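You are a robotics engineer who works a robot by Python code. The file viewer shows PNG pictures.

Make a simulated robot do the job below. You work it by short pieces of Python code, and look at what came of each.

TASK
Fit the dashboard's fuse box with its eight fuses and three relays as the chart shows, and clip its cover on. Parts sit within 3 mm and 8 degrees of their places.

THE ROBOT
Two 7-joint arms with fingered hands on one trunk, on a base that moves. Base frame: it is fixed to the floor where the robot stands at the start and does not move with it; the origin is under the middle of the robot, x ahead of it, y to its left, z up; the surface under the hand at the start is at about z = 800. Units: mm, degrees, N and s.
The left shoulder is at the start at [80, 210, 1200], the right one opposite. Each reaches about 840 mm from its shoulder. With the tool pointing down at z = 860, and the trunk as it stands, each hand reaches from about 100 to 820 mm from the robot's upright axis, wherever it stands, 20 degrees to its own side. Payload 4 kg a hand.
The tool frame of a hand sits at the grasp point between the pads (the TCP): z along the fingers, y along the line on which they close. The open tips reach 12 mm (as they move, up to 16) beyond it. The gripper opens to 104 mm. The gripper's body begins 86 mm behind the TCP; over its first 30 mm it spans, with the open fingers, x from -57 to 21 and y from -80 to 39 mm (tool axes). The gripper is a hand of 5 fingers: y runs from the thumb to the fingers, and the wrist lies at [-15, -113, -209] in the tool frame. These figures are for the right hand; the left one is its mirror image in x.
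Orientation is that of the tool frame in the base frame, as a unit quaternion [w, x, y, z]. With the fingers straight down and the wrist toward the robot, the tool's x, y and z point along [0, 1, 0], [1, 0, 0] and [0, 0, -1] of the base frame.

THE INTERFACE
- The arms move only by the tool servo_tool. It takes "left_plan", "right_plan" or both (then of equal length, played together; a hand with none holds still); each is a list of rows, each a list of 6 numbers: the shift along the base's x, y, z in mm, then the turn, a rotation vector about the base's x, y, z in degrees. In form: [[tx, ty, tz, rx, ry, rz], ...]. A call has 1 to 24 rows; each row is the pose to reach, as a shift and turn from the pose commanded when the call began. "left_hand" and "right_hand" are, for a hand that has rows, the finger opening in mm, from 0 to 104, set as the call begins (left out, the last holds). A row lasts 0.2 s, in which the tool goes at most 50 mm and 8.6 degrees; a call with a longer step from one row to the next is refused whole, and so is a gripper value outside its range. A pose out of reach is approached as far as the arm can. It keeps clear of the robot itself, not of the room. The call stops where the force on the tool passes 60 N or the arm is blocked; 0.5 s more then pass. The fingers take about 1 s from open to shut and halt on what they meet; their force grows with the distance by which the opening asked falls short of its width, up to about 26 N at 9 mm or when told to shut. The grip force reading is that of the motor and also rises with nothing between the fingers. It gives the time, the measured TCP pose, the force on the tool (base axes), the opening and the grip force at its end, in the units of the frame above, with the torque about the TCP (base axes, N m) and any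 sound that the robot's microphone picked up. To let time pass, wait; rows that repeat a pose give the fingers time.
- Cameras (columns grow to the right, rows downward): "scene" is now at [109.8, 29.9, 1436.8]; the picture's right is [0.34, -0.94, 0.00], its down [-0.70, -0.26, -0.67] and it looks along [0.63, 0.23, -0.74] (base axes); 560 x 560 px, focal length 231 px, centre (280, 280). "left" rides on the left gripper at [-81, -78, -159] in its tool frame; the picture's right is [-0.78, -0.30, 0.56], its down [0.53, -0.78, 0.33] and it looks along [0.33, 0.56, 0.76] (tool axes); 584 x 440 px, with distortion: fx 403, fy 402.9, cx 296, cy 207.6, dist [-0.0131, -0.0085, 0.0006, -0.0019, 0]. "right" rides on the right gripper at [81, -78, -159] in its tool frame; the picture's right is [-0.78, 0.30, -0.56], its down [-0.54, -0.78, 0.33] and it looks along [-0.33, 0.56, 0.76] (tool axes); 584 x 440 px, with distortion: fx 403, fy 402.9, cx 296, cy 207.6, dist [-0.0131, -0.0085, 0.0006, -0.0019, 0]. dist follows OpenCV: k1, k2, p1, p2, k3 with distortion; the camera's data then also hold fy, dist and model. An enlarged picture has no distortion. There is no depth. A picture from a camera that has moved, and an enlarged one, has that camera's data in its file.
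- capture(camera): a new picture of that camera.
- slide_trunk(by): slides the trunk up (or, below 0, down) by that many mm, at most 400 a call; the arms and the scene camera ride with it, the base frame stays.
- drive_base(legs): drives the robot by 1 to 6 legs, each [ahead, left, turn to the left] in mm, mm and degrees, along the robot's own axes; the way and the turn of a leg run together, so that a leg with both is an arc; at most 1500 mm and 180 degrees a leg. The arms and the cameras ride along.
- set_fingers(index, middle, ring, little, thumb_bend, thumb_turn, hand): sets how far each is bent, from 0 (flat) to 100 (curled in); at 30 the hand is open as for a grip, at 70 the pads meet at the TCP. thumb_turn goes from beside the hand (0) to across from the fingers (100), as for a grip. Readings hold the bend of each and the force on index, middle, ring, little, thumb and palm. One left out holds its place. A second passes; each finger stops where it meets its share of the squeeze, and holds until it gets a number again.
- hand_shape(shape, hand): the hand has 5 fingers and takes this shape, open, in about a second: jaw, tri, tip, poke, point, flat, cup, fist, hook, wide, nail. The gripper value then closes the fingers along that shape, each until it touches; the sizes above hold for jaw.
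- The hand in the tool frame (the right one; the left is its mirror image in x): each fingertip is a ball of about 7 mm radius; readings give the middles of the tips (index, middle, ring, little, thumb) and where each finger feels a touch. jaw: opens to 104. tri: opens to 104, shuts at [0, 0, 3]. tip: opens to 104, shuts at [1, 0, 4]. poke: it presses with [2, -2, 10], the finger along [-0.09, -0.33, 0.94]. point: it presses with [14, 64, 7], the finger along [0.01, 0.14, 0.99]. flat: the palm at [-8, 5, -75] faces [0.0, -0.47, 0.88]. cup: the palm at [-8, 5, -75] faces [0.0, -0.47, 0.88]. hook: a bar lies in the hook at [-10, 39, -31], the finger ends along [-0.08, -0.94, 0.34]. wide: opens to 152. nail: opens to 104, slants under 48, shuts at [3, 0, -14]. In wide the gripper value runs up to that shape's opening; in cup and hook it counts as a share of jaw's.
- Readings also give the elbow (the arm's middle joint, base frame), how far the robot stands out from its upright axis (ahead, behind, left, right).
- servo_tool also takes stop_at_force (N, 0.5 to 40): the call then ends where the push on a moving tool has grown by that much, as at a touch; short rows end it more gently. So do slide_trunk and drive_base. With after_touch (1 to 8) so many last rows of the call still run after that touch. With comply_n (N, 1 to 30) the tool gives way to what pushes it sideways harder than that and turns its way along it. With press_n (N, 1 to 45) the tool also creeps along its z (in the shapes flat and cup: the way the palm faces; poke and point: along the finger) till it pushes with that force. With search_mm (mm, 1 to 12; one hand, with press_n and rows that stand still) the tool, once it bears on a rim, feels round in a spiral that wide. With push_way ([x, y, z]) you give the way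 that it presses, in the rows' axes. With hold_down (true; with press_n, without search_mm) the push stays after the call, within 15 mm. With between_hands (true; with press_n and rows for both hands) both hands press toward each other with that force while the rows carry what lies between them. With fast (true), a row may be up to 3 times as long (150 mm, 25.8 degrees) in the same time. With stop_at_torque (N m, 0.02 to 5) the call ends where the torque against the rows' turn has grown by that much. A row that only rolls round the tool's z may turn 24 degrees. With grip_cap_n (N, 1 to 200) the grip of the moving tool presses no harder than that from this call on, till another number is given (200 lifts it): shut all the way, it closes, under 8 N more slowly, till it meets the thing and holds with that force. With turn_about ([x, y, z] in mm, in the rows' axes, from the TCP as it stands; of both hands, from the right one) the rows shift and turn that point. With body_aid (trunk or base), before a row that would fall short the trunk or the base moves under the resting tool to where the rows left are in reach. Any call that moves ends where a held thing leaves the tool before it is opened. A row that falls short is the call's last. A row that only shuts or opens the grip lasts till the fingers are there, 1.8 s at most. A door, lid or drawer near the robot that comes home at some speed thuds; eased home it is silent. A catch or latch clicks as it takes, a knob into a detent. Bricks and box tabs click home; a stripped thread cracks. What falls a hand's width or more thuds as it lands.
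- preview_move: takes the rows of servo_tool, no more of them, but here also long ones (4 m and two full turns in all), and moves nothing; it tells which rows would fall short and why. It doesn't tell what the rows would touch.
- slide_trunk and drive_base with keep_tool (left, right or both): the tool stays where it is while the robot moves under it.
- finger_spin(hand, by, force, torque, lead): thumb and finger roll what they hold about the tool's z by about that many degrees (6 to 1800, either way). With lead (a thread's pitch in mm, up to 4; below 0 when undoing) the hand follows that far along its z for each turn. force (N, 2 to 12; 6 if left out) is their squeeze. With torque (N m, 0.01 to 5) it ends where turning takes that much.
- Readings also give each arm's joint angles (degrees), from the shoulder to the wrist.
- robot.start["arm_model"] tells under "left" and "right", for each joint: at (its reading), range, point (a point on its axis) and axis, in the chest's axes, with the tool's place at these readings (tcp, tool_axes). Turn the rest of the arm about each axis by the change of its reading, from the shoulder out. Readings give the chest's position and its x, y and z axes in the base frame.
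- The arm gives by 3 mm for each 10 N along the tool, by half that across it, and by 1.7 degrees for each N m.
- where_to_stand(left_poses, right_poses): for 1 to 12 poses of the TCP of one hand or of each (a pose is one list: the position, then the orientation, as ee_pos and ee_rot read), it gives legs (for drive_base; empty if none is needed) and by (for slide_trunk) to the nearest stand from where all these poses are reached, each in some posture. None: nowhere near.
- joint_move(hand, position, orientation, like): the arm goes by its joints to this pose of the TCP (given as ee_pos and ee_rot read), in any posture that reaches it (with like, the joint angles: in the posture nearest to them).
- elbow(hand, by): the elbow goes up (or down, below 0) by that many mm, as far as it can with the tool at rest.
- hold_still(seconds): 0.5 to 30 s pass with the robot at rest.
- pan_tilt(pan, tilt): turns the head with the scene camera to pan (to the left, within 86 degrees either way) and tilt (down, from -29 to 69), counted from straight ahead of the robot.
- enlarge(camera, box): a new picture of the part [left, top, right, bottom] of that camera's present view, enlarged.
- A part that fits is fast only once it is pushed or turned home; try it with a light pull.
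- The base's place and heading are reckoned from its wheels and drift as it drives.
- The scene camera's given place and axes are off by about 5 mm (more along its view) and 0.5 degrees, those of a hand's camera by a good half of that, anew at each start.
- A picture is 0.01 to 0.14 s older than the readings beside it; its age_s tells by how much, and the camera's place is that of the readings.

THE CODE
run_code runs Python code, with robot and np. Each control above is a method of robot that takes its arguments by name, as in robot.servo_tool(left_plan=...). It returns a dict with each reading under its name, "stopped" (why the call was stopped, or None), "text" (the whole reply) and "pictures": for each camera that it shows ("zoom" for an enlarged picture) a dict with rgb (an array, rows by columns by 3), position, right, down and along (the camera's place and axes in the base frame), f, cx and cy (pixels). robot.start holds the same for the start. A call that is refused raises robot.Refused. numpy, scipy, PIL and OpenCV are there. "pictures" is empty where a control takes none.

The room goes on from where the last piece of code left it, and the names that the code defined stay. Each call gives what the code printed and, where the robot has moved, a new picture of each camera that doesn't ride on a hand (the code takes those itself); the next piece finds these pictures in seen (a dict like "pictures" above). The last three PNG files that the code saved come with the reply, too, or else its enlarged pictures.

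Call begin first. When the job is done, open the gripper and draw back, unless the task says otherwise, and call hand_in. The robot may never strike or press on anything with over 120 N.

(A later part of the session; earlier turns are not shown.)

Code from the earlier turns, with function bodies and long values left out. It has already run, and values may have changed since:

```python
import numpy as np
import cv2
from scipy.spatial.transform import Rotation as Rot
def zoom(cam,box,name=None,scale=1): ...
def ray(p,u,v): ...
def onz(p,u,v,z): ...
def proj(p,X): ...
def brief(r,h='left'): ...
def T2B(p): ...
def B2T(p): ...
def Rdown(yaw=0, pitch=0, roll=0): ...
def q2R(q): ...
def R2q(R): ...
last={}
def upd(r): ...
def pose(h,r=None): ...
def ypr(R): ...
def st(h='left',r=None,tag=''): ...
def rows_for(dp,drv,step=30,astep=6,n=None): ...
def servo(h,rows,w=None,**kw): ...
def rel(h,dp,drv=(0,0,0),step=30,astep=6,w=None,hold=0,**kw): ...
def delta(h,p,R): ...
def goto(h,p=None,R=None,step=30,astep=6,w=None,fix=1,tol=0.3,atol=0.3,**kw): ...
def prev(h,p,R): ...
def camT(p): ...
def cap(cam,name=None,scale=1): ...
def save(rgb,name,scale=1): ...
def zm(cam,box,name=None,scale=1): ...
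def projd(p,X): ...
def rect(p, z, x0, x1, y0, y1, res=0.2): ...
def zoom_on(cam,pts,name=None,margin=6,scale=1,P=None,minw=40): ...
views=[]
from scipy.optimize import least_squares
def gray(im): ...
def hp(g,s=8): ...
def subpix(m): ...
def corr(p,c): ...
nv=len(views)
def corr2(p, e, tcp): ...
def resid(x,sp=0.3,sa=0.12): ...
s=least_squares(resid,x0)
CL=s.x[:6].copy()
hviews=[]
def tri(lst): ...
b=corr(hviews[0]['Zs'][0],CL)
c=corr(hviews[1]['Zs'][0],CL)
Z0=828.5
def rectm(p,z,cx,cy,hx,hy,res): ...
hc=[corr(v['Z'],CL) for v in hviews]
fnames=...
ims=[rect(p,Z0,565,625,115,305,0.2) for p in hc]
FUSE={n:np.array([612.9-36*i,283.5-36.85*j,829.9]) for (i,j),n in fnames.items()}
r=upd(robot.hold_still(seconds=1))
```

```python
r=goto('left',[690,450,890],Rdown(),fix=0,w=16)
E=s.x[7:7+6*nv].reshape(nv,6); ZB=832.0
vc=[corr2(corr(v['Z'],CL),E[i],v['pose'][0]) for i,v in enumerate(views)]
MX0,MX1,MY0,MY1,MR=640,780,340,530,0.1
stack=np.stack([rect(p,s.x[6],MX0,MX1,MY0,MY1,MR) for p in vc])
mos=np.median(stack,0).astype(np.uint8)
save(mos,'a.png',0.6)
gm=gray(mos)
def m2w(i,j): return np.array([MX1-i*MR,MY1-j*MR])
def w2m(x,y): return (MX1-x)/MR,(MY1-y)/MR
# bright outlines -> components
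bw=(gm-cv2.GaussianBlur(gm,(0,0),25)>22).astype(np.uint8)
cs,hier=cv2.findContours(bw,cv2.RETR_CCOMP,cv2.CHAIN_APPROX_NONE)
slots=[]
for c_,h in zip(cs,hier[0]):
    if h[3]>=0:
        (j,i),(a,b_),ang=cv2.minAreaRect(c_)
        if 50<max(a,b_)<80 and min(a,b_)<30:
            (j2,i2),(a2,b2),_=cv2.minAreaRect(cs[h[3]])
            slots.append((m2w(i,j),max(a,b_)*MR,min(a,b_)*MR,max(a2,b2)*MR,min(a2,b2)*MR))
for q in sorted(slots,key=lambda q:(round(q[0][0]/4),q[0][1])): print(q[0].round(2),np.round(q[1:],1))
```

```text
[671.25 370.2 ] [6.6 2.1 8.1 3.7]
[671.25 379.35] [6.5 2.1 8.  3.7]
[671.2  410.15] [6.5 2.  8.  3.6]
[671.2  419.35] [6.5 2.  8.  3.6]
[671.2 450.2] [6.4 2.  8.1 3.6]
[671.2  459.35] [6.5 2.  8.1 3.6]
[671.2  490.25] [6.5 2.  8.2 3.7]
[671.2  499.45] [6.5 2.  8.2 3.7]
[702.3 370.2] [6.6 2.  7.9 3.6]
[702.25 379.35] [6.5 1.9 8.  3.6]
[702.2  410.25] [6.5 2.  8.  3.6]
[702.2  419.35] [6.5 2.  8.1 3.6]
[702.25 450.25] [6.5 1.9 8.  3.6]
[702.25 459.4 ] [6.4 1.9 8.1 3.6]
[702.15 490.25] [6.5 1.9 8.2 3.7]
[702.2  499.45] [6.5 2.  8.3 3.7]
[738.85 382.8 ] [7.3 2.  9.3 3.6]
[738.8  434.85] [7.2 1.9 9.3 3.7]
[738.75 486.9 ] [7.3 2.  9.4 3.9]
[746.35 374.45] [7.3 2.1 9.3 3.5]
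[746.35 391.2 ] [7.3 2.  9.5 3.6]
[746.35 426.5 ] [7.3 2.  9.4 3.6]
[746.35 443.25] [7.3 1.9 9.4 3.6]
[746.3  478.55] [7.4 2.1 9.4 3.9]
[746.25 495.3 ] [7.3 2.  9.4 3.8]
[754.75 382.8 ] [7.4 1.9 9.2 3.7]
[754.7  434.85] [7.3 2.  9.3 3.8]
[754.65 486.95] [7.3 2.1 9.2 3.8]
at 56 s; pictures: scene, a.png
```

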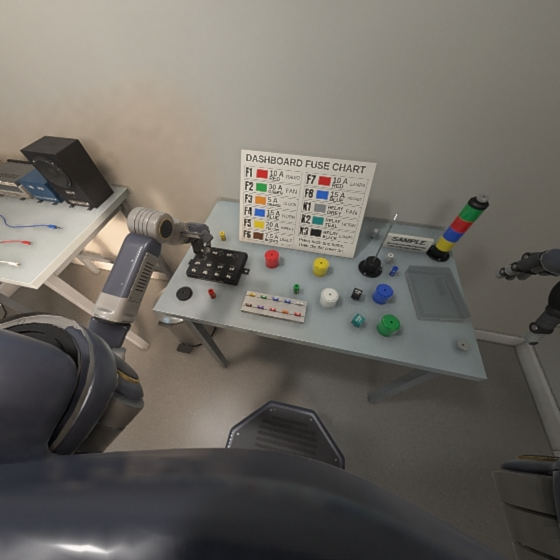

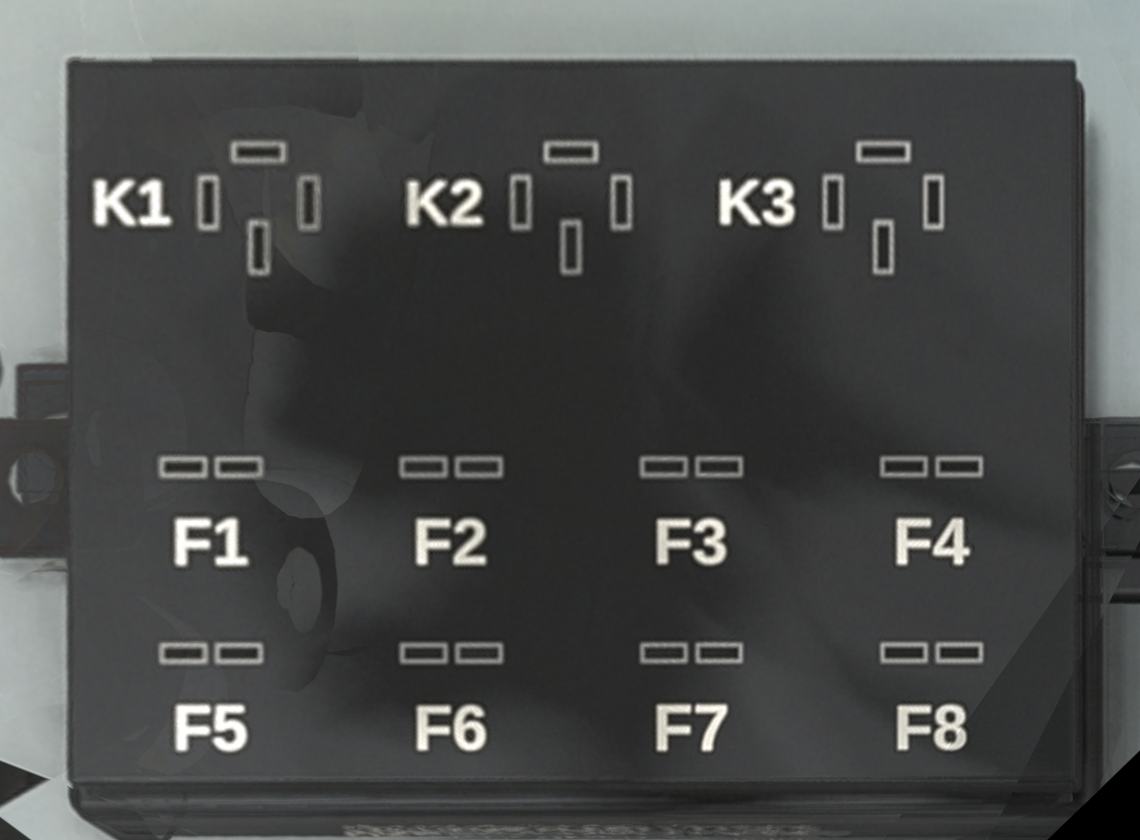

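```python
SLOT={}
for k,y in enumerate([494.85,454.8,414.8,374.78]):
    SLOT[f'F{k+1}']=np.array([702.22,y,ZB]); SLOT[f'F{k+5}']=np.array([671.22,y,ZB])
for k,y in enumerate([486.9,434.85,382.8]): SLOT[f'K{k+1}']=np.array([746.3,y,ZB])
FEAT=[]
for n,c_ in SLOT.items():
    if n[0]=='F':
        FEAT+=[(c_[0],c_[1]+4.6,2.8,4.6),(c_[0],c_[1]-4.6,2.8,4.6),(c_[0]-12.4,c_[1],5,7.5)]
    else:
        FEAT+=[(c_[0],c_[1]+21.2,5,7.5),(c_[0]+8.4,c_[1],2.8,5.5),(c_[0]-7.5,c_[1],5.5,2.8),(c_[0],c_[1]+8.4,5.5,2.8),(c_[0],c_[1]-8.4,5.5,2.8)]
mos_hp=hp(gray(mos),14)
def match_feats(p,sr=3.0,thr=0.8):
    H,W=p['rgb'].shape[:2]; out=[]
    for x,y,hx,hy in FEAT:
        uv=projd(p,np.array([[x+a*hx,y+b*hy,ZB] for a in(-1,1) for b in(-1,1)]))
        if uv.min()<0 or uv[:,0].max()>W or uv[:,1].max()>H: continue
        i,j=[int(round(a)) for a in w2m(x,y)]; hi,hj=int(hx/MR),int(hy/MR); S=int(sr/MR); M=30
        t=mos_hp[i-hi:i+hi+1,j-hj:j+hj+1]
        xc,yc=m2w(i,j)
        g=hp(gray(rect(p,ZB,xc-(hi+S+M+0.5)*MR,xc+(hi+S+M)*MR,yc-(hj+S+M+0.5)*MR,yc+(hj+S+M)*MR,MR)),14)[M:-M,M:-M]
        a,b,mx=subpix(cv2.matchTemplate(g,t,cv2.TM_CCOEFF_NORMED))
        if mx>thr and 0.5<a<2*S-0.5 and 0.5<b<2*S-0.5:
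            out.append((np.array([xc,yc,ZB]),projd(p,[xc-(a-S)*MR,yc-(b-S)*MR,ZB]),mx))
    return out
def loc(ps,tcp,sr=3.0,sp=0.8,sa=0.15,verbose=True,e0=None):
    # ps: list of (calibrated) pictures from one pose -> world correction e
    e=np.zeros(6) if e0 is None else np.array(e0,float); e0=e.copy()
    for it in range(2):
        ms=[(p,m) for p in ps for m in match_feats(corr2(p,e,tcp),sr if it==0 else 1.0)]
        if not ms: print('no features'); return None
        def f(e):
            return np.r_[np.ravel([onz(corr2(p,e,tcp),m[1][0],m[1][1],ZB)[:2]-m[0][:2] for p,m in ms])/0.03,(e-e0)[:3]/sp,(e-e0)[3:]/sa]
        so=least_squares(f,e,loss='soft_l1',f_scale=2); e=so.x
    if verbose: print('loc n',len(ms),'e',e.round(2),'rms',(np.sqrt(np.median(so.fun[:-6]**2))*0.03).round(3))
    return e
def look(h='left',half=130):
    # zoom around the TCP; returns calibrated picture
    c=CL if h=='left' else CR
    u,v=(305,275) if h=='left' else (287,275)
    return corr(zm(h,[u-half*4/3,v-half,u+half*4/3,v+half]),c)
def true_pose(h='left'):
    p,R=pose(h)
    Z=look(h,150); R=toolR(Z,h); e=loc([Z],p)
    return p+e[:3],Rot.from_rotvec(np.radians(e[3:])).as_matrix()@R,e
# camera in tool frame (calibrated), from many readings
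Ts=[]
for v in views+hviews:
    p,R=v['pose']; cc=corr(v['P'],CL)
    Ts.append(np.c_[R.T@(cc['position']-p),R.T@np.stack([cc['right'],cc['down'],cc['along']],1)])
Ts=np.array(Ts); print(Ts.mean(0).round(4),Ts.std(0).round(3))
CT={'left':(Ts.mean(0)[:,0],Rot.from_matrix(Ts.mean(0)[:,1:]).as_matrix())}
def toolR(Z,h='left'): return np.stack([Z['right'],Z['down'],Z['along']],1)@CT[h][1].T
def toolP(Z,h='left'): return Z['position']-toolR(Z,h)@CT[h][0]
for k in range(2):
    upd(robot.hold_still(seconds=0.5)); st(); p,R,e=true_pose(); print(p.round(2),ypr(R).round(2))
r=goto('left',FUSE['yellow']+[0,0,50],Rdown(),fix=0,w=14)
r=goto('left',FUSE['yellow']+[0,0.4,16],Rdown(),step=15)
st()
Z=look('left',60); save(Z['rgb'],'a.png',1.6)
```

```text
[[ -80.797    -0.7757    0.5341    0.3362]
 [ -79.6879   -0.2937   -0.777     0.5567]
 [-161.0064    0.5586    0.3331    0.7596]] [[0.61  0.001 0.002 0.001]
 [0.918 0.002 0.001 0.001]
 [0.702 0.001 0.001 0.001]]
 t=57 left p [691.6 449.  889.2] ypr [-0.2 -0.   0.6] F [ 0.2 -0.4 -0.3] M [ 0.01 -0.    0.03] w 17.8 gf 0.0 ff [0.0, 0.0, 0.0, 0.1, 0.0, 0.1] stop: None 
loc n 30 e [ 0.06  0.12 -1.14 -0.09 -0.03 -0.03] rms 0.005
[691.68 449.14 888.06] [-0.19  0.02  0.48]
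 t=58 left p [692.2 451.7 888.4] ypr [-0.2 -0.   0.6] F [ 0.6 -0.5  1.1] M [ 0.02 -0.03  0.01] w 17.8 gf 0.1 ff [0.1, 0.0, 0.0, 0.1, 0.0, 0.0] stop: None 
loc n 30 e [ 0.04  0.06 -1.18 -0.09 -0.03 -0.02] rms 0.005
[692.28 451.72 887.22] [-0.18  0.02  0.51]
 t=61 left p [614.4 284.7 846.6] ypr [-0.2  0.2  0.4] F [-0.   0.2  0.4] M [-0.   -0.01 -0.01] w 16.0 gf 0.0 ff [0.0, 0.1, 0.0, 0.0, 0.0, 0.1] stop: None
at 61 s; pictures: scene, a.png
```

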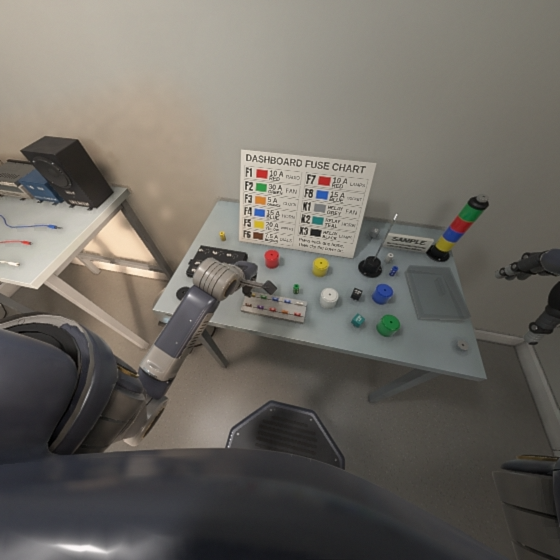

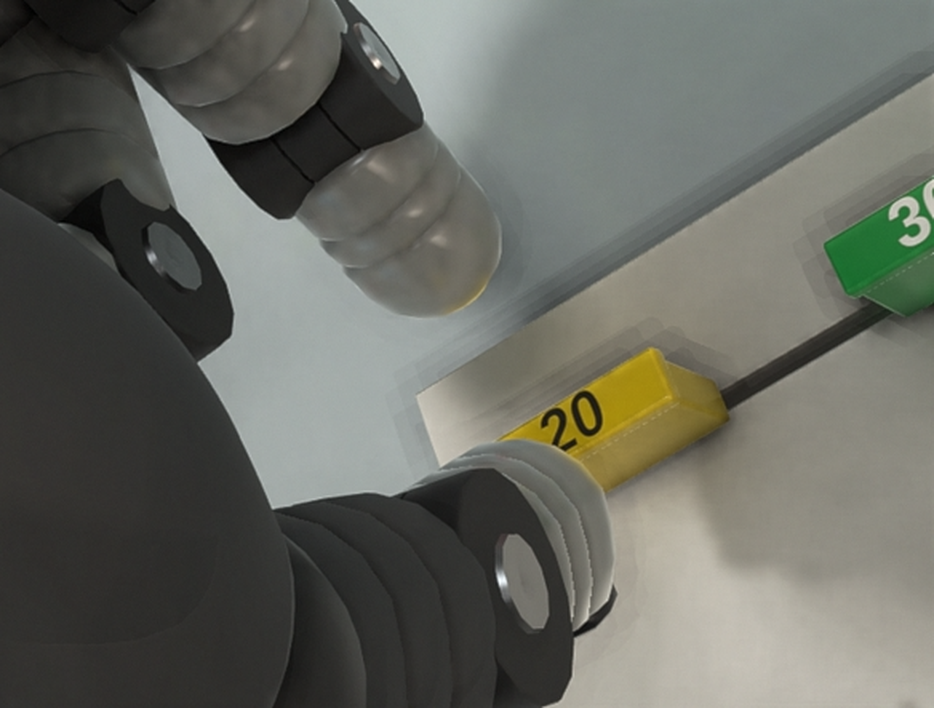

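```python
r=rel('left',[0,0,15])
L=[]
for k in range(14):
    r=upd(robot.hold_still(seconds=0.5)); L.append(np.r_[r['t'],pose('left')[0],ypr(pose('left')[1]),B2T(r['chest position']),pose('right')[0]])
for k in range(14):
    r=servo('left',[[0]*6]); L.append(np.r_[r['t'],pose('left')[0],ypr(pose('left')[1]),B2T(r['chest position']),pose('right')[0]])
np.set_printoptions(suppress=True,linewidth=200)
print(np.array(L).round(1))
```

```text
[[  62.2  612.8  283.3  861.7   -0.2    0.2    0.4  169.7  100.8 1200.1  528.8 -214.6 1100.6]
 [  62.7  612.8  283.3  861.7   -0.2    0.2    0.4  169.7  100.8 1200.1  528.8 -214.7 1100.6]
 [  63.2  612.8  283.3  861.7   -0.2    0.2    0.4  169.7  100.8 1200.1  528.8 -214.7 1100.6]
 [  63.7  612.8  283.3  861.7   -0.2    0.2    0.4  169.7  100.8 1200.1  528.8 -214.7 1100.6]
 [  64.2  612.8  283.3  861.7   -0.2    0.2    0.4  169.7  100.8 1200.1  528.8 -214.7 1100.6]
 [  64.7  612.8  283.3  861.7   -0.2    0.2    0.4  169.7  100.8 1200.1  528.8 -214.7 1100.6]
 [  65.2  612.8  283.3  861.7   -0.2    0.2    0.4  169.7  100.8 1200.1  528.8 -214.7 1100.6]
 [  65.7  612.8  283.3  861.7   -0.2    0.2    0.4  169.7  100.8 1200.1  528.8 -214.7 1100.6]
 [  66.2  612.8  283.3  861.7   -0.2    0.2    0.4  169.7  100.8 1200.1  528.8 -214.7 1100.6]
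 [  66.8  612.8  283.3  861.7   -0.2    0.2    0.4  169.7  100.8 1200.1  528.8 -214.7 1100.6]
 [  67.3  612.8  283.3  861.7   -0.2    0.2    0.4  169.7  100.8 1200.1  528.8 -214.7 1100.6]
 [  67.8  612.8  283.3  861.7   -0.2    0.2    0.4  169.7  100.8 1200.1  528.8 -214.7 1100.6]
 [  68.3  612.8  283.3  861.7   -0.2    0.2    0.4  169.7  100.8 1200.1  528.8 -214.7 1100.6]
 [  68.8  612.8  283.3  861.7   -0.2    0.2    0.4  169.7  100.8 1200.1  528.8 -214.7 1100.6]
 [  69.1  612.8  283.3  861.7   -0.2    0.2    0.4  169.7  100.8 1200.1  528.8 -214.7 1100.6]
 [  69.4  612.8  283.3  861.7   -0.2    0.2    0.4  169.7  100.8 1200.1  528.8 -214.7 1100.6]
 [  69.7  612.8  283.3  861.7   -0.2    0.2    0.4  169.7  100.8 1200.1  528.8 -214.7 1100.6]
 [  70.   612.8  283.3  861.7   -0.2    0.2    0.4  169.7  100.8 1200.1  528.8 -214.7 1100.6]
 [  70.3  612.8  283.3  861.7   -0.2    0.2    0.4  169.7  100.8 1200.1  528.8 -214.7 1100.6]
 [  70.6  612.8  283.3  861.7   -0.2    0.2    0.4  169.7  100.8 1200.1  528.8 -214.7 1100.6]
 [  70.9  612.8  283.3  861.7   -0.2    0.2    0.4  169.7  100.8 1200.1  528.8 -214.7 1100.6]
 [  71.2  612.8  283.3  861.7   -0.2    0.2    0.4  169.7  100.8 1200.1  528.8 -214.7 1100.6]
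 [  71.5  612.8  283.3  861.7   -0.2    0.2    0.4  169.7  100.8 1200.1  528.8 -214.7 1100.6]
 [  71.8  612.8  283.3  861.7   -0.2    0.2    0.4  169.7  100.8 1200.1  528.8 -214.7 1100.6]
 [  72.1  612.8  283.3  861.7   -0.2    0.2    0.4  169.7  100.8 1200.1  528.8 -214.7 1100.6]
 [  72.4  612.8  283.3  861.7   -0.2    0.2    0.4  169.7  100.8 1200.1  528.8 -214.7 1100.6]
 [  72.7  612.8  283.3  861.7   -0.2    0.2    0.4  169.7  100.8 1200.1  528.8 -214.7 1100.6]
 [  73.   612.8  283.3  861.7   -0.2    0.2    0.4  169.7  100.8 1200.1  528.8 -214.7 1100.6]]
at 73 s; pictures: scene
```

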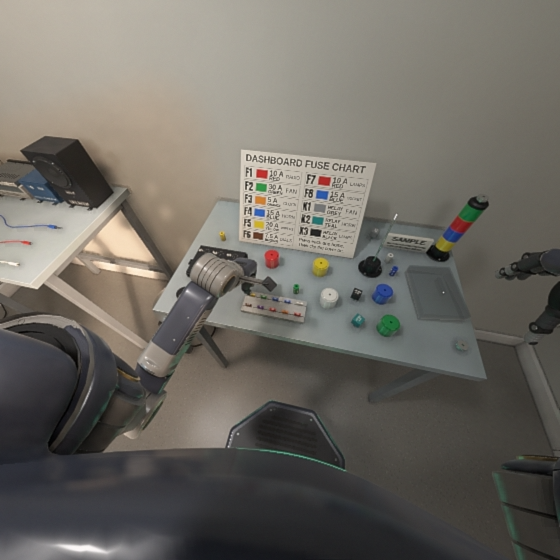

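```python
def series(n=10):
    L=[]
    for k in range(n):
        r=servo('left',[[0]*6]); L.append(np.r_[r['t'],pose('left')[0],ypr(pose('left')[1]),B2T(r['chest position'])])
    print(np.array(L).round(1))
r=rel('left',[0,50,20]); st(); series(14)
r=rel('left',[0,-50,-20],step=8); st(); series(10)
r=rel('left',[0,1,0],step=8); st(); series(5)
r=rel('left',[0.5,0,0],step=8); st(); series(5)
```

```text
t=74 left p [613.6 335.5 882.4] ypr [-0.2  0.   0.4] F [-0.6  0.4  0.5] M [ 0.04 -0.01 -0.02] w 16.0 gf 0.1 ff [0.0, 0.1, 0.0, 0.0, 0.0, 0.0] stop: None 
[[  74.1  612.9  333.9  881.3   -0.2    0.1    0.5  168.2  100.6 1199.8]
 [  74.8  612.5  334.4  881.8   -0.2    0.2    0.4  168.1  100.8 1199.8]
 [  75.1  612.2  335.2  882.    -0.2    0.2    0.4  168.1  100.8 1199.8]
 [  75.4  612.2  335.2  881.9   -0.2    0.2    0.4  168.1  100.8 1199.8]
 [  75.7  612.2  335.2  881.9   -0.2    0.2    0.4  168.1  100.8 1199.8]
 [  76.   612.2  335.2  881.9   -0.2    0.2    0.4  168.1  100.8 1199.8]
 [  76.3  612.2  335.2  881.9   -0.2    0.2    0.4  168.1  100.8 1199.8]
 [  76.6  612.2  335.2  881.9   -0.2    0.2    0.4  168.1  100.8 1199.8]
 [  76.9  612.2  335.2  881.9   -0.2    0.2    0.4  168.1  100.8 1199.8]
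 [  77.2  612.2  335.2  881.9   -0.2    0.2    0.4  168.1  100.8 1199.8]
 [  77.5  612.2  335.2  881.9   -0.2    0.2    0.4  168.1  100.8 1199.8]
 [  77.8  612.2  335.2  881.9   -0.2    0.2    0.4  168.1  100.8 1199.8]
 [  78.1  612.2  335.2  881.9   -0.2    0.2    0.4  168.1  100.8 1199.8]
 [  78.4  612.2  335.2  881.9   -0.2    0.2    0.4  168.1  100.8 1199.8]]
 t=80 left p [611.6 284.9 863.2] ypr [-0.2  0.1  0.5] F [-0.3  0.3  0.2] M [ 0.01 -0.01 -0.03] w 16.0 gf 0.2 ff [0.0, 0.0, 0.1, 0.1, 0.0, 0.0] stop: None 
[[  80.4  611.5  285.1  863.3   -0.2    0.1    0.5  170.5  100.1 1199.8]
 [  80.7  611.6  284.9  863.4   -0.2    0.2    0.4  170.5  100.  1199.8]
 [  81.   611.5  285.1  863.4   -0.2    0.2    0.4  170.5  100.  1199.8]
 [  81.3  611.5  285.1  863.4   -0.2    0.2    0.4  170.5  100.  1199.8]
 [  81.6  611.5  285.1  863.4   -0.2    0.2    0.4  170.5  100.  1199.8]
 [  81.9  611.5  285.1  863.4   -0.2    0.2    0.4  170.5  100.  1199.8]
 [  82.2  611.5  285.1  863.4   -0.2    0.2    0.4  170.5  100.  1199.8]
 [  82.5  611.5  285.1  863.4   -0.2    0.2    0.4  170.5  100.  1199.8]
 [  82.8  611.5  285.1  863.4   -0.2    0.2    0.4  170.5  100.  1199.8]
 [  83.1  611.5  285.1  863.4   -0.2    0.2    0.4  170.5  100.  1199.8]]
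 t=84 left p [611.4 284.9 861.2] ypr [-0.2  0.2  0.4] F [-0.2  0.9 -1. ] M [-0.03  0.02 -0.03] w 16.0 gf 0.0 ff [0.1, 0.0, 0.1, 0.0, 0.0, 0.0] stop: None 
[[  83.9  611.2  284.8  861.3   -0.2    0.2    0.4  170.5  100.  1199.8]
 [  84.2  611.3  284.7  861.3   -0.2    0.2    0.4  170.5  100.  1199.8]
 [  84.5  611.3  284.7  861.3   -0.2    0.2    0.4  170.5  100.  1199.8]
 [  84.8  611.3  284.8  861.3   -0.2    0.2    0.4  170.5  100.  1199.8]
 [  85.1  611.3  284.8  861.3   -0.2    0.2    0.4  170.5  100.  1199.8]]
 t=85 left p [611.3 284.8 861.3] ypr [-0.2  0.2  0.4] F [ 0.5  0.4 -0.1] M [ 0.03 -0.02 -0.02] w 16.0 gf 0.1 ff [0.0, 0.0, 0.0, 0.0, 0.0, 0.1] stop: None 
[[  85.7  611.3  284.8  861.3   -0.2    0.2    0.4  170.5  100.  1199.8]
 [  86.   611.3  284.8  861.3   -0.2    0.2    0.4  170.5  100.  1199.8]
 [  86.3  611.3  284.8  861.3   -0.2    0.2    0.4  170.5  100.  1199.8]
 [  86.6  611.3  284.8  861.3   -0.2    0.2    0.4  170.5  100.  1199.8]
 [  86.9  611.3  284.8  861.3   -0.2    0.2    0.4  170.5  100.  1199.8]]
at 87 s; pictures: scene
```

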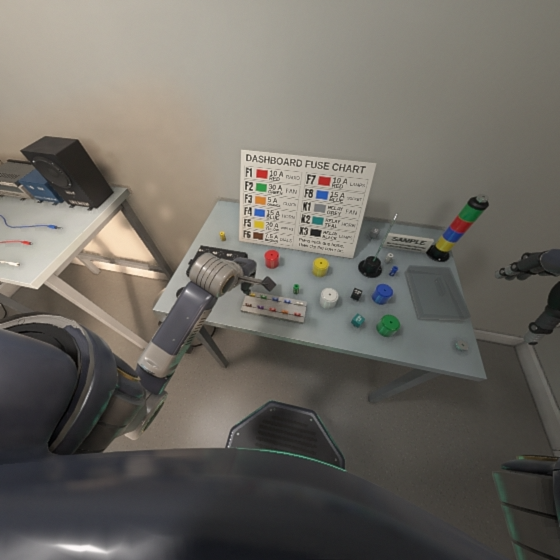

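```python
r=rel('left',[0,0,10]); robot.hold_still(seconds=1.5); upd(robot.hold_still(seconds=0.5))
p0=pose('left')[0]; cmd=np.zeros(3); L=[]
for d in [[.5,0,0]]*5+[[-.5,0,0]]*5+[[0,.5,0]]*5+[[0,-.5,0]]*5+[[0,0,-1]]*8:
    r=rel('left',d); a=pose('left')[0]-p0; cmd+=d; t=r['t']
    r=upd(robot.hold_still(seconds=0.7))
    L.append(np.r_[t,cmd,a-cmd,pose('left')[0]-p0-cmd,B2T(r['chest position'])-[170,100,1200],r['left_joint angles']])
print(np.array(L).round(1))
```

```text
[[ 89.8   0.5   0.    0.   -0.5   0.    0.   -0.5   0.    0.    1.1   1.5  -0.5  66.2  22.7 -80.8 117.6   9.7 -85.2  23. ]
 [ 91.1   1.    0.    0.    0.2  -1.2   0.9   0.2  -1.1   1.    1.1   1.5  -0.5  65.6  23.  -80.4 117.4   9.9 -85.2  23.3]
 [ 92.1   1.5   0.    0.   -0.3  -1.2   1.   -0.3  -1.2   1.    1.1   1.5  -0.5  65.6  23.  -80.4 117.4   9.9 -85.2  23.3]
 [ 93.2   2.    0.    0.   -0.8  -1.3  -1.4  -0.8  -1.3  -1.4   1.1   1.5  -0.5  65.5  23.1 -80.3 117.2  10.  -85.   23.2]
 [ 94.4   2.5   0.    0.    0.7  -1.7  -0.5   0.8  -1.6  -0.6   1.1   1.5  -0.5  65.1  23.2 -80.1 117.   10.  -84.9  23.4]
 [ 95.5   2.    0.    0.    1.   -1.5   0.    1.   -1.5   0.    1.1   1.5  -0.5  65.1  23.2 -80.  117.1  10.  -85.1  23.4]
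 [ 96.7   1.5   0.    0.    1.2  -1.1  -0.4   1.2  -1.1  -0.2   1.1   1.5  -0.5  65.6  22.9 -80.4 117.3   9.8 -85.   23.2]
 [ 97.9   1.    0.    0.    0.1  -0.5  -0.1   0.1  -0.5   0.    1.1   1.5  -0.5  65.5  23.  -80.3 117.4   9.9 -85.2  23.2]
 [ 99.1   0.5   0.    0.    0.3  -2.1  -0.5   0.3  -2.1  -0.5   1.    1.4  -0.5  66.   22.6 -80.7 117.6   9.7 -85.1  23. ]
 [100.1   0.    0.    0.    0.8  -2.1  -0.5   0.8  -2.1  -0.5   1.1   1.5  -0.5  66.   22.6 -80.7 117.6   9.7 -85.1  23. ]
 [101.6   0.    0.5   0.   -0.3  -0.6  -0.9  -0.1  -1.1  -0.4   1.1   1.5  -0.5  66.3  22.6 -80.8 117.7   9.7 -85.2  22.8]
 [102.6   0.    1.    0.    1.6  -1.1  -0.7   1.8  -1.   -0.7   1.1   1.5  -0.5  66.2  22.6 -80.7 117.5   9.8 -85.   22.8]
 [103.6   0.    1.5   0.    1.8  -1.5  -0.7   1.7  -1.6  -0.7   1.1   1.5  -0.5  66.2  22.6 -80.7 117.5   9.8 -85.   22.8]
 [104.7   0.    2.    0.    0.   -0.2  -0.1   0.   -0.3  -0.2   1.1   1.5  -0.5  66.5  22.6 -80.6 117.6  10.  -85.1  22.5]
 [105.7   0.    2.5   0.    0.   -0.8  -0.2   0.   -0.8  -0.2   1.1   1.5  -0.5  66.5  22.6 -80.6 117.6  10.  -85.1  22.5]
 [106.7   0.    2.    0.    0.   -0.3  -0.2   0.   -0.3  -0.2   1.1   1.5  -0.5  66.5  22.6 -80.6 117.6  10.  -85.1  22.5]
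 [107.9   0.    1.5   0.    0.4  -2.   -0.3   0.3  -2.1  -0.4   1.1   1.5  -0.5  66.4  22.6 -80.7 117.6   9.8 -85.1  22.6]
 [108.9   0.    1.    0.    0.3  -1.6  -0.4   0.3  -1.6  -0.4   1.1   1.5  -0.5  66.4  22.6 -80.7 117.6   9.8 -85.1  22.6]
 [110.1   0.    0.5   0.   -0.4  -1.   -0.9  -0.4  -1.1  -1.    1.1   1.5  -0.5  66.3  22.5 -80.8 117.5   9.7 -85.1  22.7]
 [111.1   0.    0.    0.   -0.4  -0.6  -0.9  -0.4  -0.6  -0.9   1.1   1.5  -0.5  66.3  22.5 -80.8 117.5   9.7 -85.1  22.7]
 [112.4   0.    0.   -1.   -0.6  -0.3  -0.3   0.6  -1.2  -1.6   1.1   1.5  -0.5  66.4  22.3 -81.  117.5   9.5 -84.9  22.7]
 [113.5   0.    0.   -2.    0.3  -0.9  -1.    0.3  -1.   -1.    1.    1.4  -0.5  66.7  22.2 -81.1 117.5   9.4 -84.8  22.6]
 [114.6   0.    0.   -3.   -0.6  -1.8   0.6  -0.6  -1.9   0.6   1.    1.4  -0.5  66.8  21.9 -81.4 117.4   9.1 -84.6  22.5]
 [115.9   0.    0.   -4.    0.6  -1.3  -1.    0.5  -1.4  -0.9   1.    1.4  -0.5  67.   21.8 -81.5 117.3   9.1 -84.5  22.4]
 [117.3   0.    0.   -5.   -0.3  -1.4  -0.2  -0.2  -1.3  -0.2   1.    1.4  -0.5  67.3  21.6 -81.7 117.    9.  -84.1  22.2]
 [118.4   0.    0.   -6.   -0.5  -1.2   0.4  -0.5  -1.1   0.4   1.    1.4  -0.5  67.6  21.5 -81.9 117.    8.9 -84.   22.1]
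 [119.6   0.    0.   -7.   -0.   -2.1  -0.1  -0.1  -2.    0.    1.    1.4  -0.5  67.8  21.2 -82.2 116.9   8.7 -83.8  22. ]
 [120.7   0.    0.   -8.    0.5  -0.8  -1.1   0.6  -0.9  -1.1   1.    1.4  -0.5  68.3  20.9 -82.6 116.9   8.5 -83.5  21.7]]
at 121 s; pictures: scene
```

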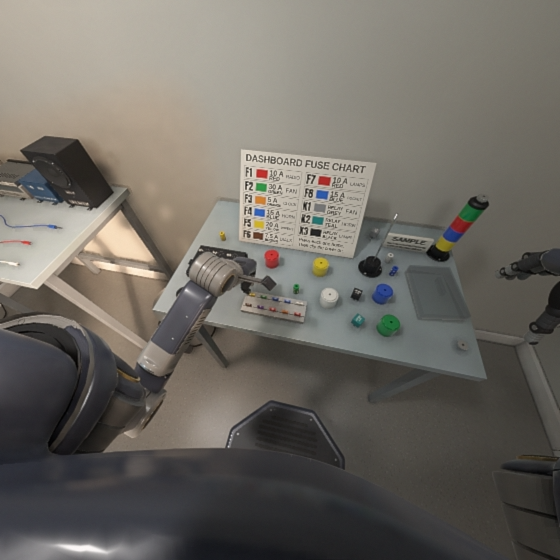

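```python
def true_pose(h='left',verbose=False):
    Z=look(h,150); p=toolP(Z,h); R=toolR(Z,h); e=loc([Z],p,verbose=verbose,sp=1.5,sa=0.3)
    return p+e[:3],Rot.from_rotvec(np.radians(e[3:])).as_matrix()@R,e
r=goto('left',[612,285,890],fix=0); r=goto('left',[690,450,880],Rdown(),fix=0); upd(robot.hold_still(seconds=1.5))
p0=true_pose()[0]; cmd=np.zeros(3); L=[]
print(p0)
for d in [[.5,0,0]]*3+[[-.5,0,0]]*3+[[0,.5,0]]*3+[[0,-.5,0]]*3+[[0,0,-2]]*4+[[0,0,0]]*2:
    r=rel('left',d); cmd+=d; t=r['t']
    p,R,e=true_pose()
    L.append(np.r_[t,cmd,p-p0-cmd,ypr(R),pose('left')[0]-p0-cmd,e])
print(np.array(L).round(2))
```

```text
[689.78461197 448.65746106 878.84140613]
[[127.2    0.5    0.     0.     0.1    0.1    0.14   0.21   0.13  -0.52  -0.1   -0.55  -0.04  -0.51  -1.12  -1.2   -0.02   0.05   0.02]
 [127.5    1.     0.     0.    -0.39   0.06   0.23   0.2    0.13  -0.5   -0.63  -0.64   0.06  -0.48  -1.1   -1.22  -0.02   0.04   0.02]
 [128.2    1.5    0.     0.    -0.06   0.44   0.96   0.21   0.16  -0.52   0.48  -0.2    1.36   0.2    0.26  -0.49  -0.02   0.02   0.02]
 [128.6    1.     0.     0.     0.31   0.34   0.65   0.21   0.14  -0.51   0.82  -0.36   0.96   0.09   0.35  -0.42  -0.01   0.01   0.02]
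 [129.2    0.5    0.     0.     0.74  -0.09  -0.01   0.21   0.15  -0.51   1.35   0.05   0.56  -0.7    1.35  -1.33   0.05   0.04   0.02]
 [129.7    0.     0.     0.     0.09   0.26   0.52   0.2    0.1   -0.52   0.79  -0.98   0.26   0.09  -0.52   0.17   0.05  -0.05   0.01]
 [130.3    0.     0.5    0.     0.71   0.6    0.78   0.2    0.15  -0.51   1.42   0.21   1.66  -0.83  -0.19  -0.85  -0.05   0.03  -0.03]
 [130.6    0.     1.     0.     0.78   0.09   0.83   0.2    0.14  -0.51   1.55  -0.23   1.76  -0.8   -0.21  -0.82  -0.05   0.03  -0.03]
 [131.1    0.     1.5    0.     0.26   1.14   0.22   0.19   0.15  -0.51   1.29   1.13   1.46   0.42  -0.    -1.01  -0.05   0.1    0.06]
 [131.5    0.     1.     0.     0.19   1.53   0.41   0.22   0.15  -0.53   1.23   1.44   1.76   0.34   0.12  -1.1   -0.06   0.11   0.06]
 [131.8    0.     0.5    0.     0.15   1.66   0.86   0.22   0.14  -0.52   0.93   0.99   1.26   0.25   1.66  -0.51   0.06  -0.04   0.06]
 [132.1    0.     0.     0.    -0.58   0.37   0.51   0.2    0.11  -0.51   0.49   0.06   1.16  -0.56   0.43  -0.29   0.02  -0.03   0.05]
 [132.6    0.     0.    -2.    -1.     1.19  -0.18   0.22   0.16  -0.51  -1.02   1.26   1.16  -0.76  -0.75  -2.34  -0.03   0.08   0.1 ]
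 [133.3    0.     0.    -4.     0.04   1.14   0.15   0.21   0.16  -0.49  -0.13   1.09  -0.04  -0.61  -0.43  -0.73  -0.07   0.03   0.1 ]
 [133.8    0.     0.    -6.    -0.11   1.46   0.13   0.22   0.15  -0.52   0.75   0.92  -0.04  -0.42  -0.01  -0.54  -0.02   0.01  -0.03]
 [134.5    0.     0.    -8.    -0.31   1.86   1.1    0.22   0.15  -0.49  -0.29   1.24   1.96  -0.02   0.12  -0.03  -0.02   0.04   0.1 ]
 [134.7    0.     0.    -8.    -0.4    2.06   0.96   0.23   0.15  -0.52  -0.29   1.24   1.86  -0.07   0.28  -0.13  -0.02   0.04   0.11]
 [135.     0.     0.    -8.    -0.4    1.98   0.95   0.22   0.16  -0.52  -0.29   1.24   1.86  -0.05   0.19  -0.15  -0.02   0.04   0.1 ]]
at 135 s; pictures: scene, 278_zoom.png, 280_zoom.png, 282_zoom.png
```

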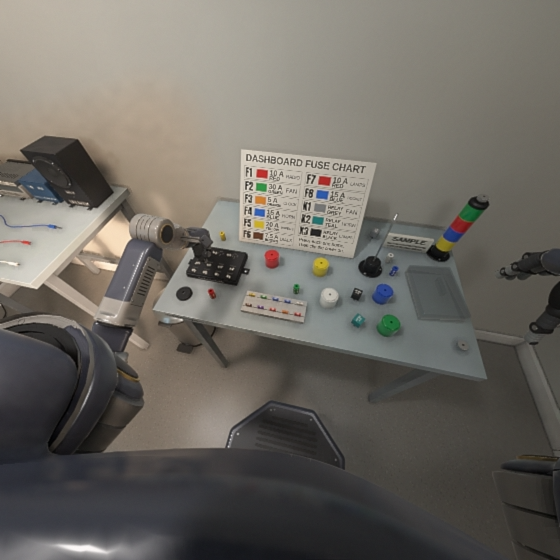

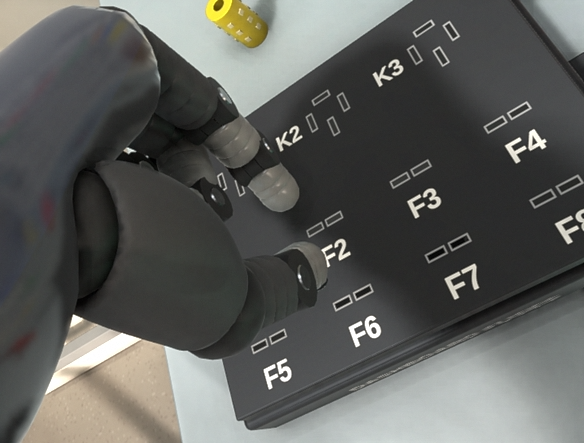

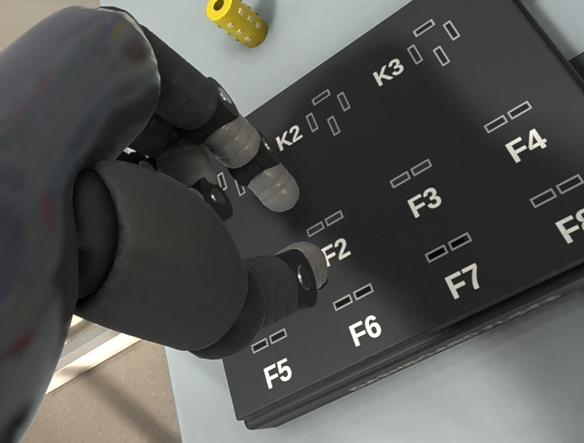

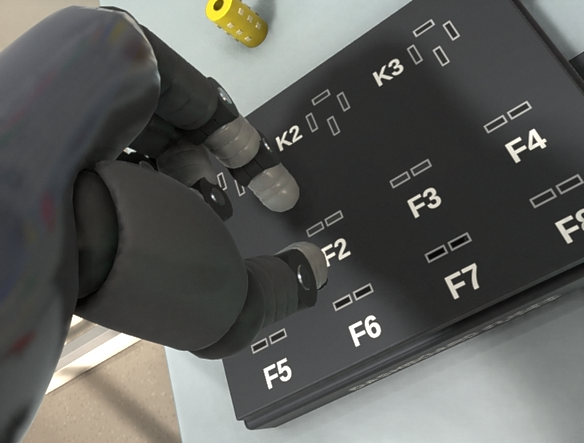

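```python
cmdp={}
def sync(h='left'):
    cmdp[h]=pose(h)
def mv(h,p=None,R=None,blend=0.3,**kw):
    # move from the tracked commanded pose
    p0,R0=cmdp[h]
    p=p0 if p is None else np.asarray(p,float); R=R0 if R is None else R
    r=rel(h,p-p0,Rot.from_matrix(R@R0.T).as_rotvec(degrees=True),**kw)
    pm,Rm=pose(h)
    if r['stopped'] or np.linalg.norm(pm-p)>6:
        if not r['stopped']: print('off by',(pm-p).round(1))
        cmdp[h]=(pm,Rm)
    else:
        cmdp[h]=(p+blend*(pm-p),Rot.from_rotvec(0.7*(blend>0)*Rot.from_matrix(Rm@R.T).as_rotvec()).as_matrix()@R)
    return r
def mvr(h,dp,**kw): return mv(h,cmdp[h][0]+np.asarray(dp,float),**kw)
sync('left')
ftemp={}
for (i,j),n in fnames.items():
    refv=2 if j==4 else 0
    ftemp[n]=refv
def draw_box(im,p,c,R,dims,col=(255,0,255)):
    V=np.array([[a,b,d] for a in(-1,1) for b in(-1,1) for d in(-1,1)])*np.array(dims)/2
    uv=projd(p,V@R.T+c)-0.5
    for i in range(8):
        for j in range(i):
            if bin(i^j).count('1')==1: cv2.line(im,tuple(np.round(uv[i]*16).astype(int)),tuple(np.round(uv[j]*16).astype(int)),col,1,cv2.LINE_AA,4)
def upsc(p,k):
    q=dict(p); q['rgb']=cv2.resize(p['rgb'],None,fx=k,fy=k,interpolation=cv2.INTER_CUBIC)
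    for a in('f','cx','cy','fy'):
        if a in q: q[a]=q[a]*k
    return q
f=FUSE['yellow']
mv('left',[612,290,885],Rdown())
mv('left',f+[0,0.4,30],Rdown(),w=14)
mv('left',f+[0,0.4,14],Rdown(),step=8); st()
Z=upsc(look('left',45),1.6); im=Z['rgb'].copy(); draw_box(im,Z,f-[0,0,6.2],np.eye(3),(5.1,19.1,12.4)); save(im,'a.png')
print(toolP(Z),cmdp['left'][0],last['left_fingertips'])
mv('left',f+[0,0.4,0.3],Rdown(),step=4); st()
Z=upsc(look('left',45),1.6); im=Z['rgb'].copy(); draw_box(im,Z,f-[0,0,6.2],np.eye(3),(5.1,19.1,12.4)); save(im,'b.png')
print(toolP(Z),cmdp['left'][0],last['left_fingertips'])
```

```text
t=139 left p [613.1 283.4 842.8] ypr [ 0.   0.1 -0.2] F [-0.  -0.4  0.1] M [-0.    0.03  0.  ] w 16.0 gf 0.1 ff [0.1, 0.1, 0.1, 0.0, 0.0, 0.0] stop: None 
[612.57932149 285.47928876 842.23105235] [612.96334436 283.75724581 843.57      ] [[0.2, 13.9, 3.8], [9.5, -3.0, -47.7], [24.4, -6.7, -55.7], [36.6, -7.5, -61.2], [0.3, -14.5, 3.0]]
 t=140 left p [613.9 282.7 831.1] ypr [-0.2  0.1 -0.2] F [0.8 0.6 0.3] M [0.01 0.01 0.04] w 16.0 gf 0.0 ff [0.1, 0.1, 0.0, 0.0, 0.0, 0.1] stop: None 
[613.75870285 283.10651622 830.4843086 ] [613.21373157 283.55302474 830.47      ] [[0.2, 13.9, 3.8], [9.5, -3.0, -47.7], [24.4, -6.7, -55.7], [36.6, -7.5, -61.2], [0.3, -14.5, 3.0]]
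at 140 s; pictures: scene, a.png, b.png
```

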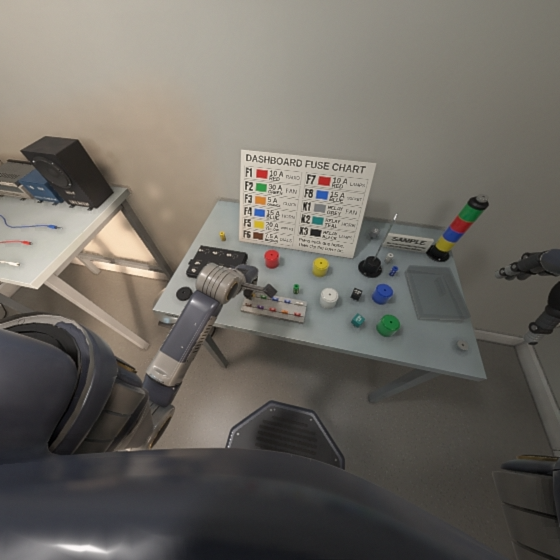

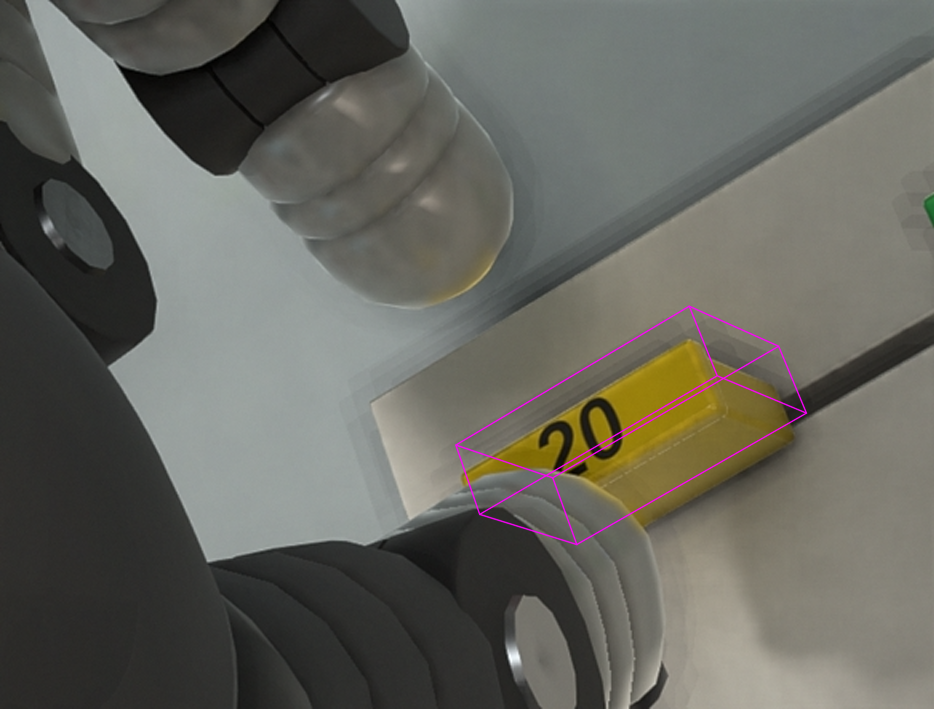

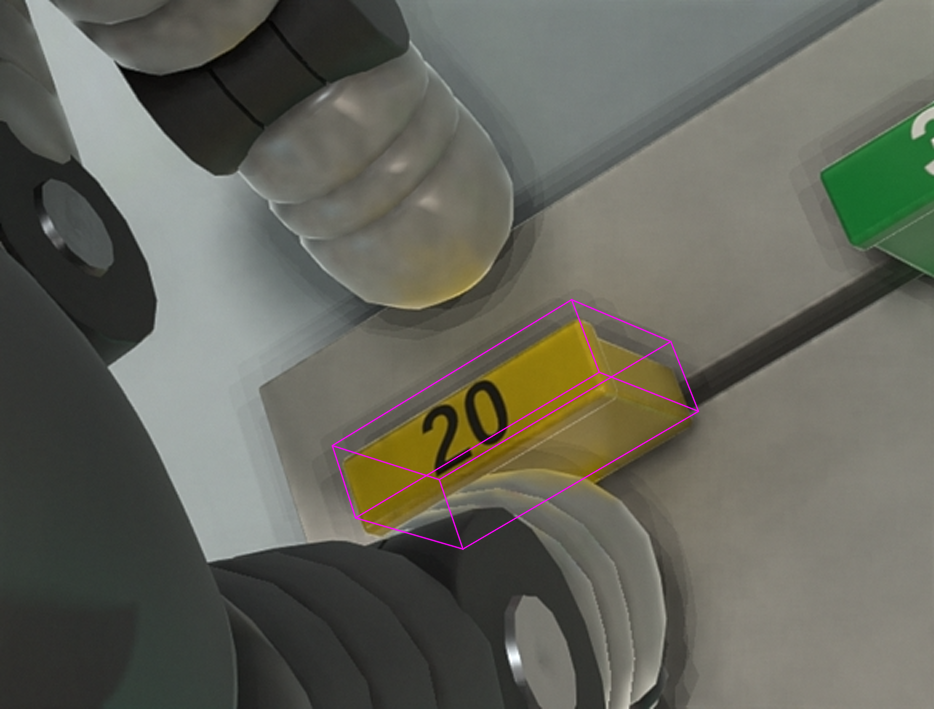

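```python
mvr('left',[-1.7,0,-0.3]); st()
Z0p=upsc(look('left',45),1.6); save(Z0p['rgb'],'a.png')
r=servo('left',[[0]*6]*5,0); st(); print(r['left_fingertips'])
Z=upsc(look('left',45),1.6); save(Z['rgb'],'b.png')
```

```text
t=141 left p [612.1 283.2 829.8] ypr [ 0.   0.1 -0.2] F [ 0.2  0.  -0.1] M [0.   0.01 0.02] w 16.0 gf 0.0 ff [0.1, 0.0, 0.1, 0.1, 0.0, 0.0] stop: None 
 t=143 left p [611.3 282.7 834.7] ypr [-0.2 -0.3 -0. ] F [0.5 0.3 9.5] M [ 0.02 -0.02  0.  ] w 0.2 gf 5.1 ff [0.0, 0.0, 0.0, 0.0, 12.0, 0.1] stop: None 
[[-1.7, 6.5, 3.6], [9.2, -4.3, -49.4], [24.6, -6.5, -57.9], [36.5, -7.7, -63.6], [3.3, -0.9, 1.3]]
at 143 s; pictures: scene, a.png, b.png
```

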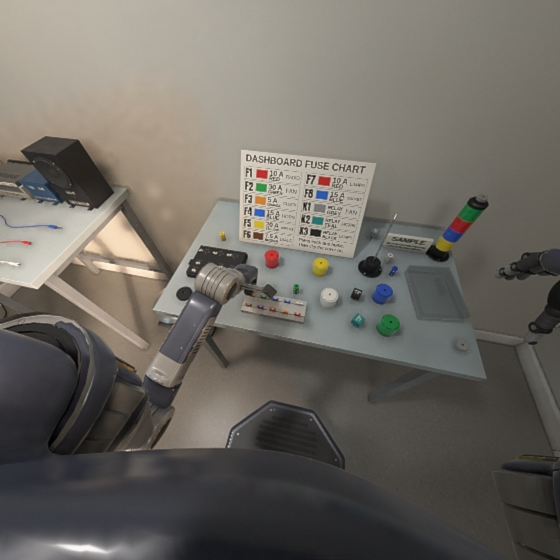

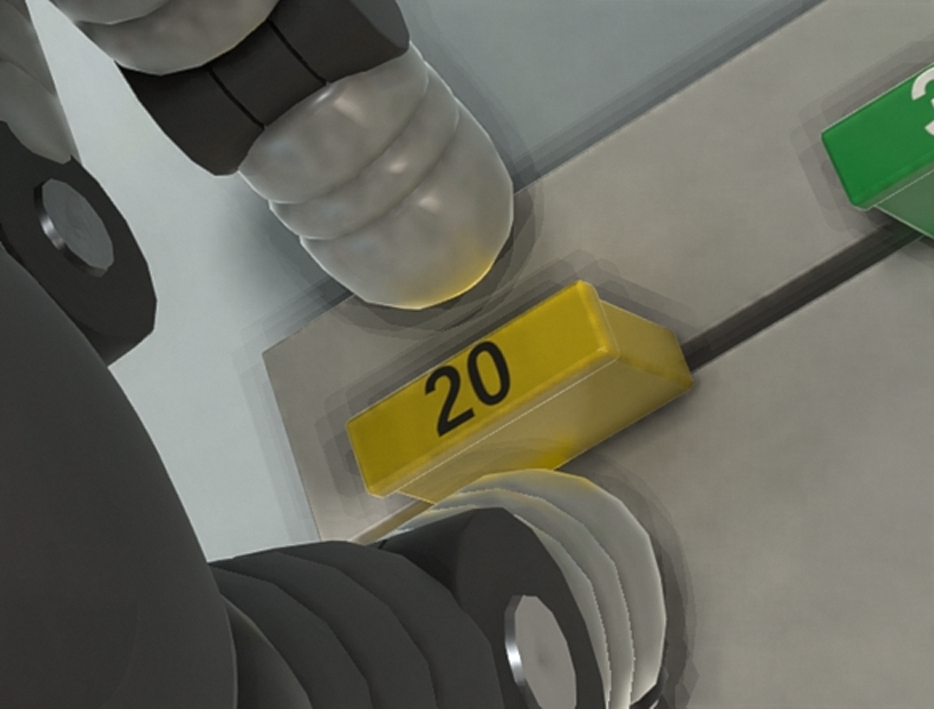

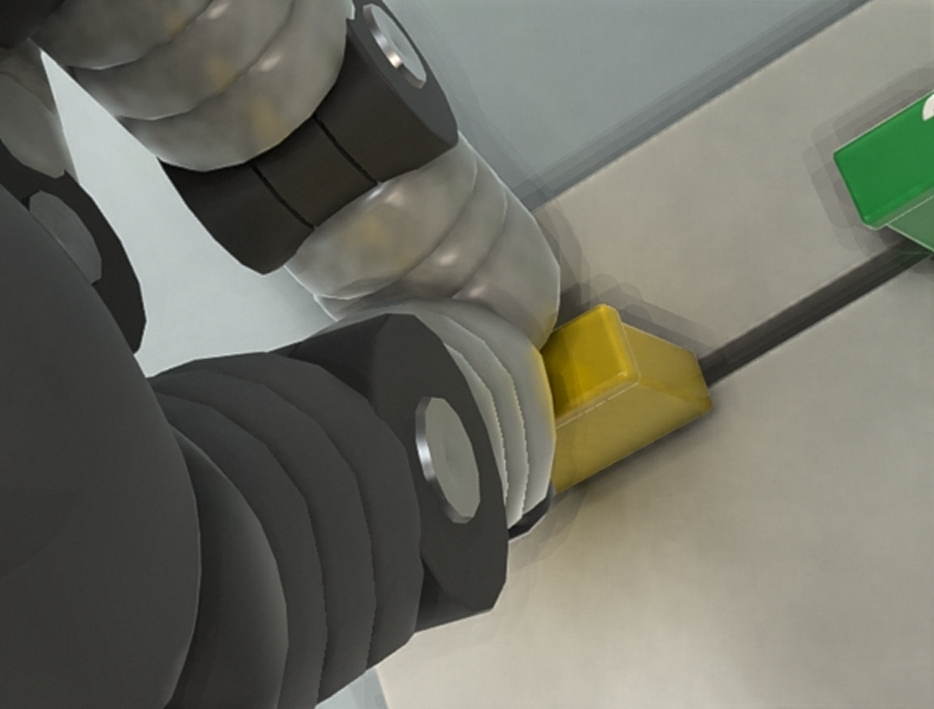

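```python
S1=zoom_on('scene',[f],'a.png',margin=22,scale=1.6)
print({k:v for k,v in last.items() if k.startswith('left')})
r=servo('left',[[0]*6]*5,16); st(); print(r['left_fingertips'])
S2=zoom_on('scene',[f],'b.png',margin=22,scale=1.6)
Z=upsc(look('left',45),1.6); save(Z['rgb'],'c.png')
```

```text
{'left_ee_pos': [498.8, 452.6, 834.7], 'left_ee_rot': [0.002, 0.593, 0.805, 0.002], 'left_force': [0.4, 0.4, 9.5], 'left_moment': [0.02, -0.01, 0.0], 'left_gripper_width': 0.2, 'left_finger_force': 5.1, 'left_shape': 'tip', 'left_bend': [69.0, 95.0, 97.0, 98.0, 71.0, 100.0], 'left_finger forces': [0.0, 0.0, 0.0, 0.0, 12.0, 0.1], 'left_fingertips': [[-1.7, 6.5, 3.6], [9.2, -4.3, -49.4], [24.6, -6.5, -57.9], [36.5, -7.7, -63.6], [3.3, -0.9, 1.3]], 'left_joint angles': [79.0, 14.4, -91.1, 113.8, 4.6, -77.0, 17.2], 'left_elbow': [115.5, 443.7, 911.6], "left joints allow a turn about the tool's z of": [220.0, -60.0], 'left_mean force': [-0.16, 0.15, 4.38], 'left_touch': [None, None, None, None, [0.6, 0.3, 6.4]]}
 t=146 left p [612.5 282.8 835.5] ypr [-0.2 -0.3 -0. ] F [-0.2  0.3 -0.1] M [ 0.01 -0.01  0.  ] w 16.6 gf 0.2 ff [0.0, 0.1, 0.0, 0.0, 0.0, 0.0] stop: None 
[[-0.5, 14.8, 3.1], [9.0, -3.5, -47.1], [25.2, -7.3, -55.9], [35.5, -7.2, -62.0], [-0.5, -16.5, 3.4]]
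at 146 s; pictures: scene, a.png, b.png, c.png
```

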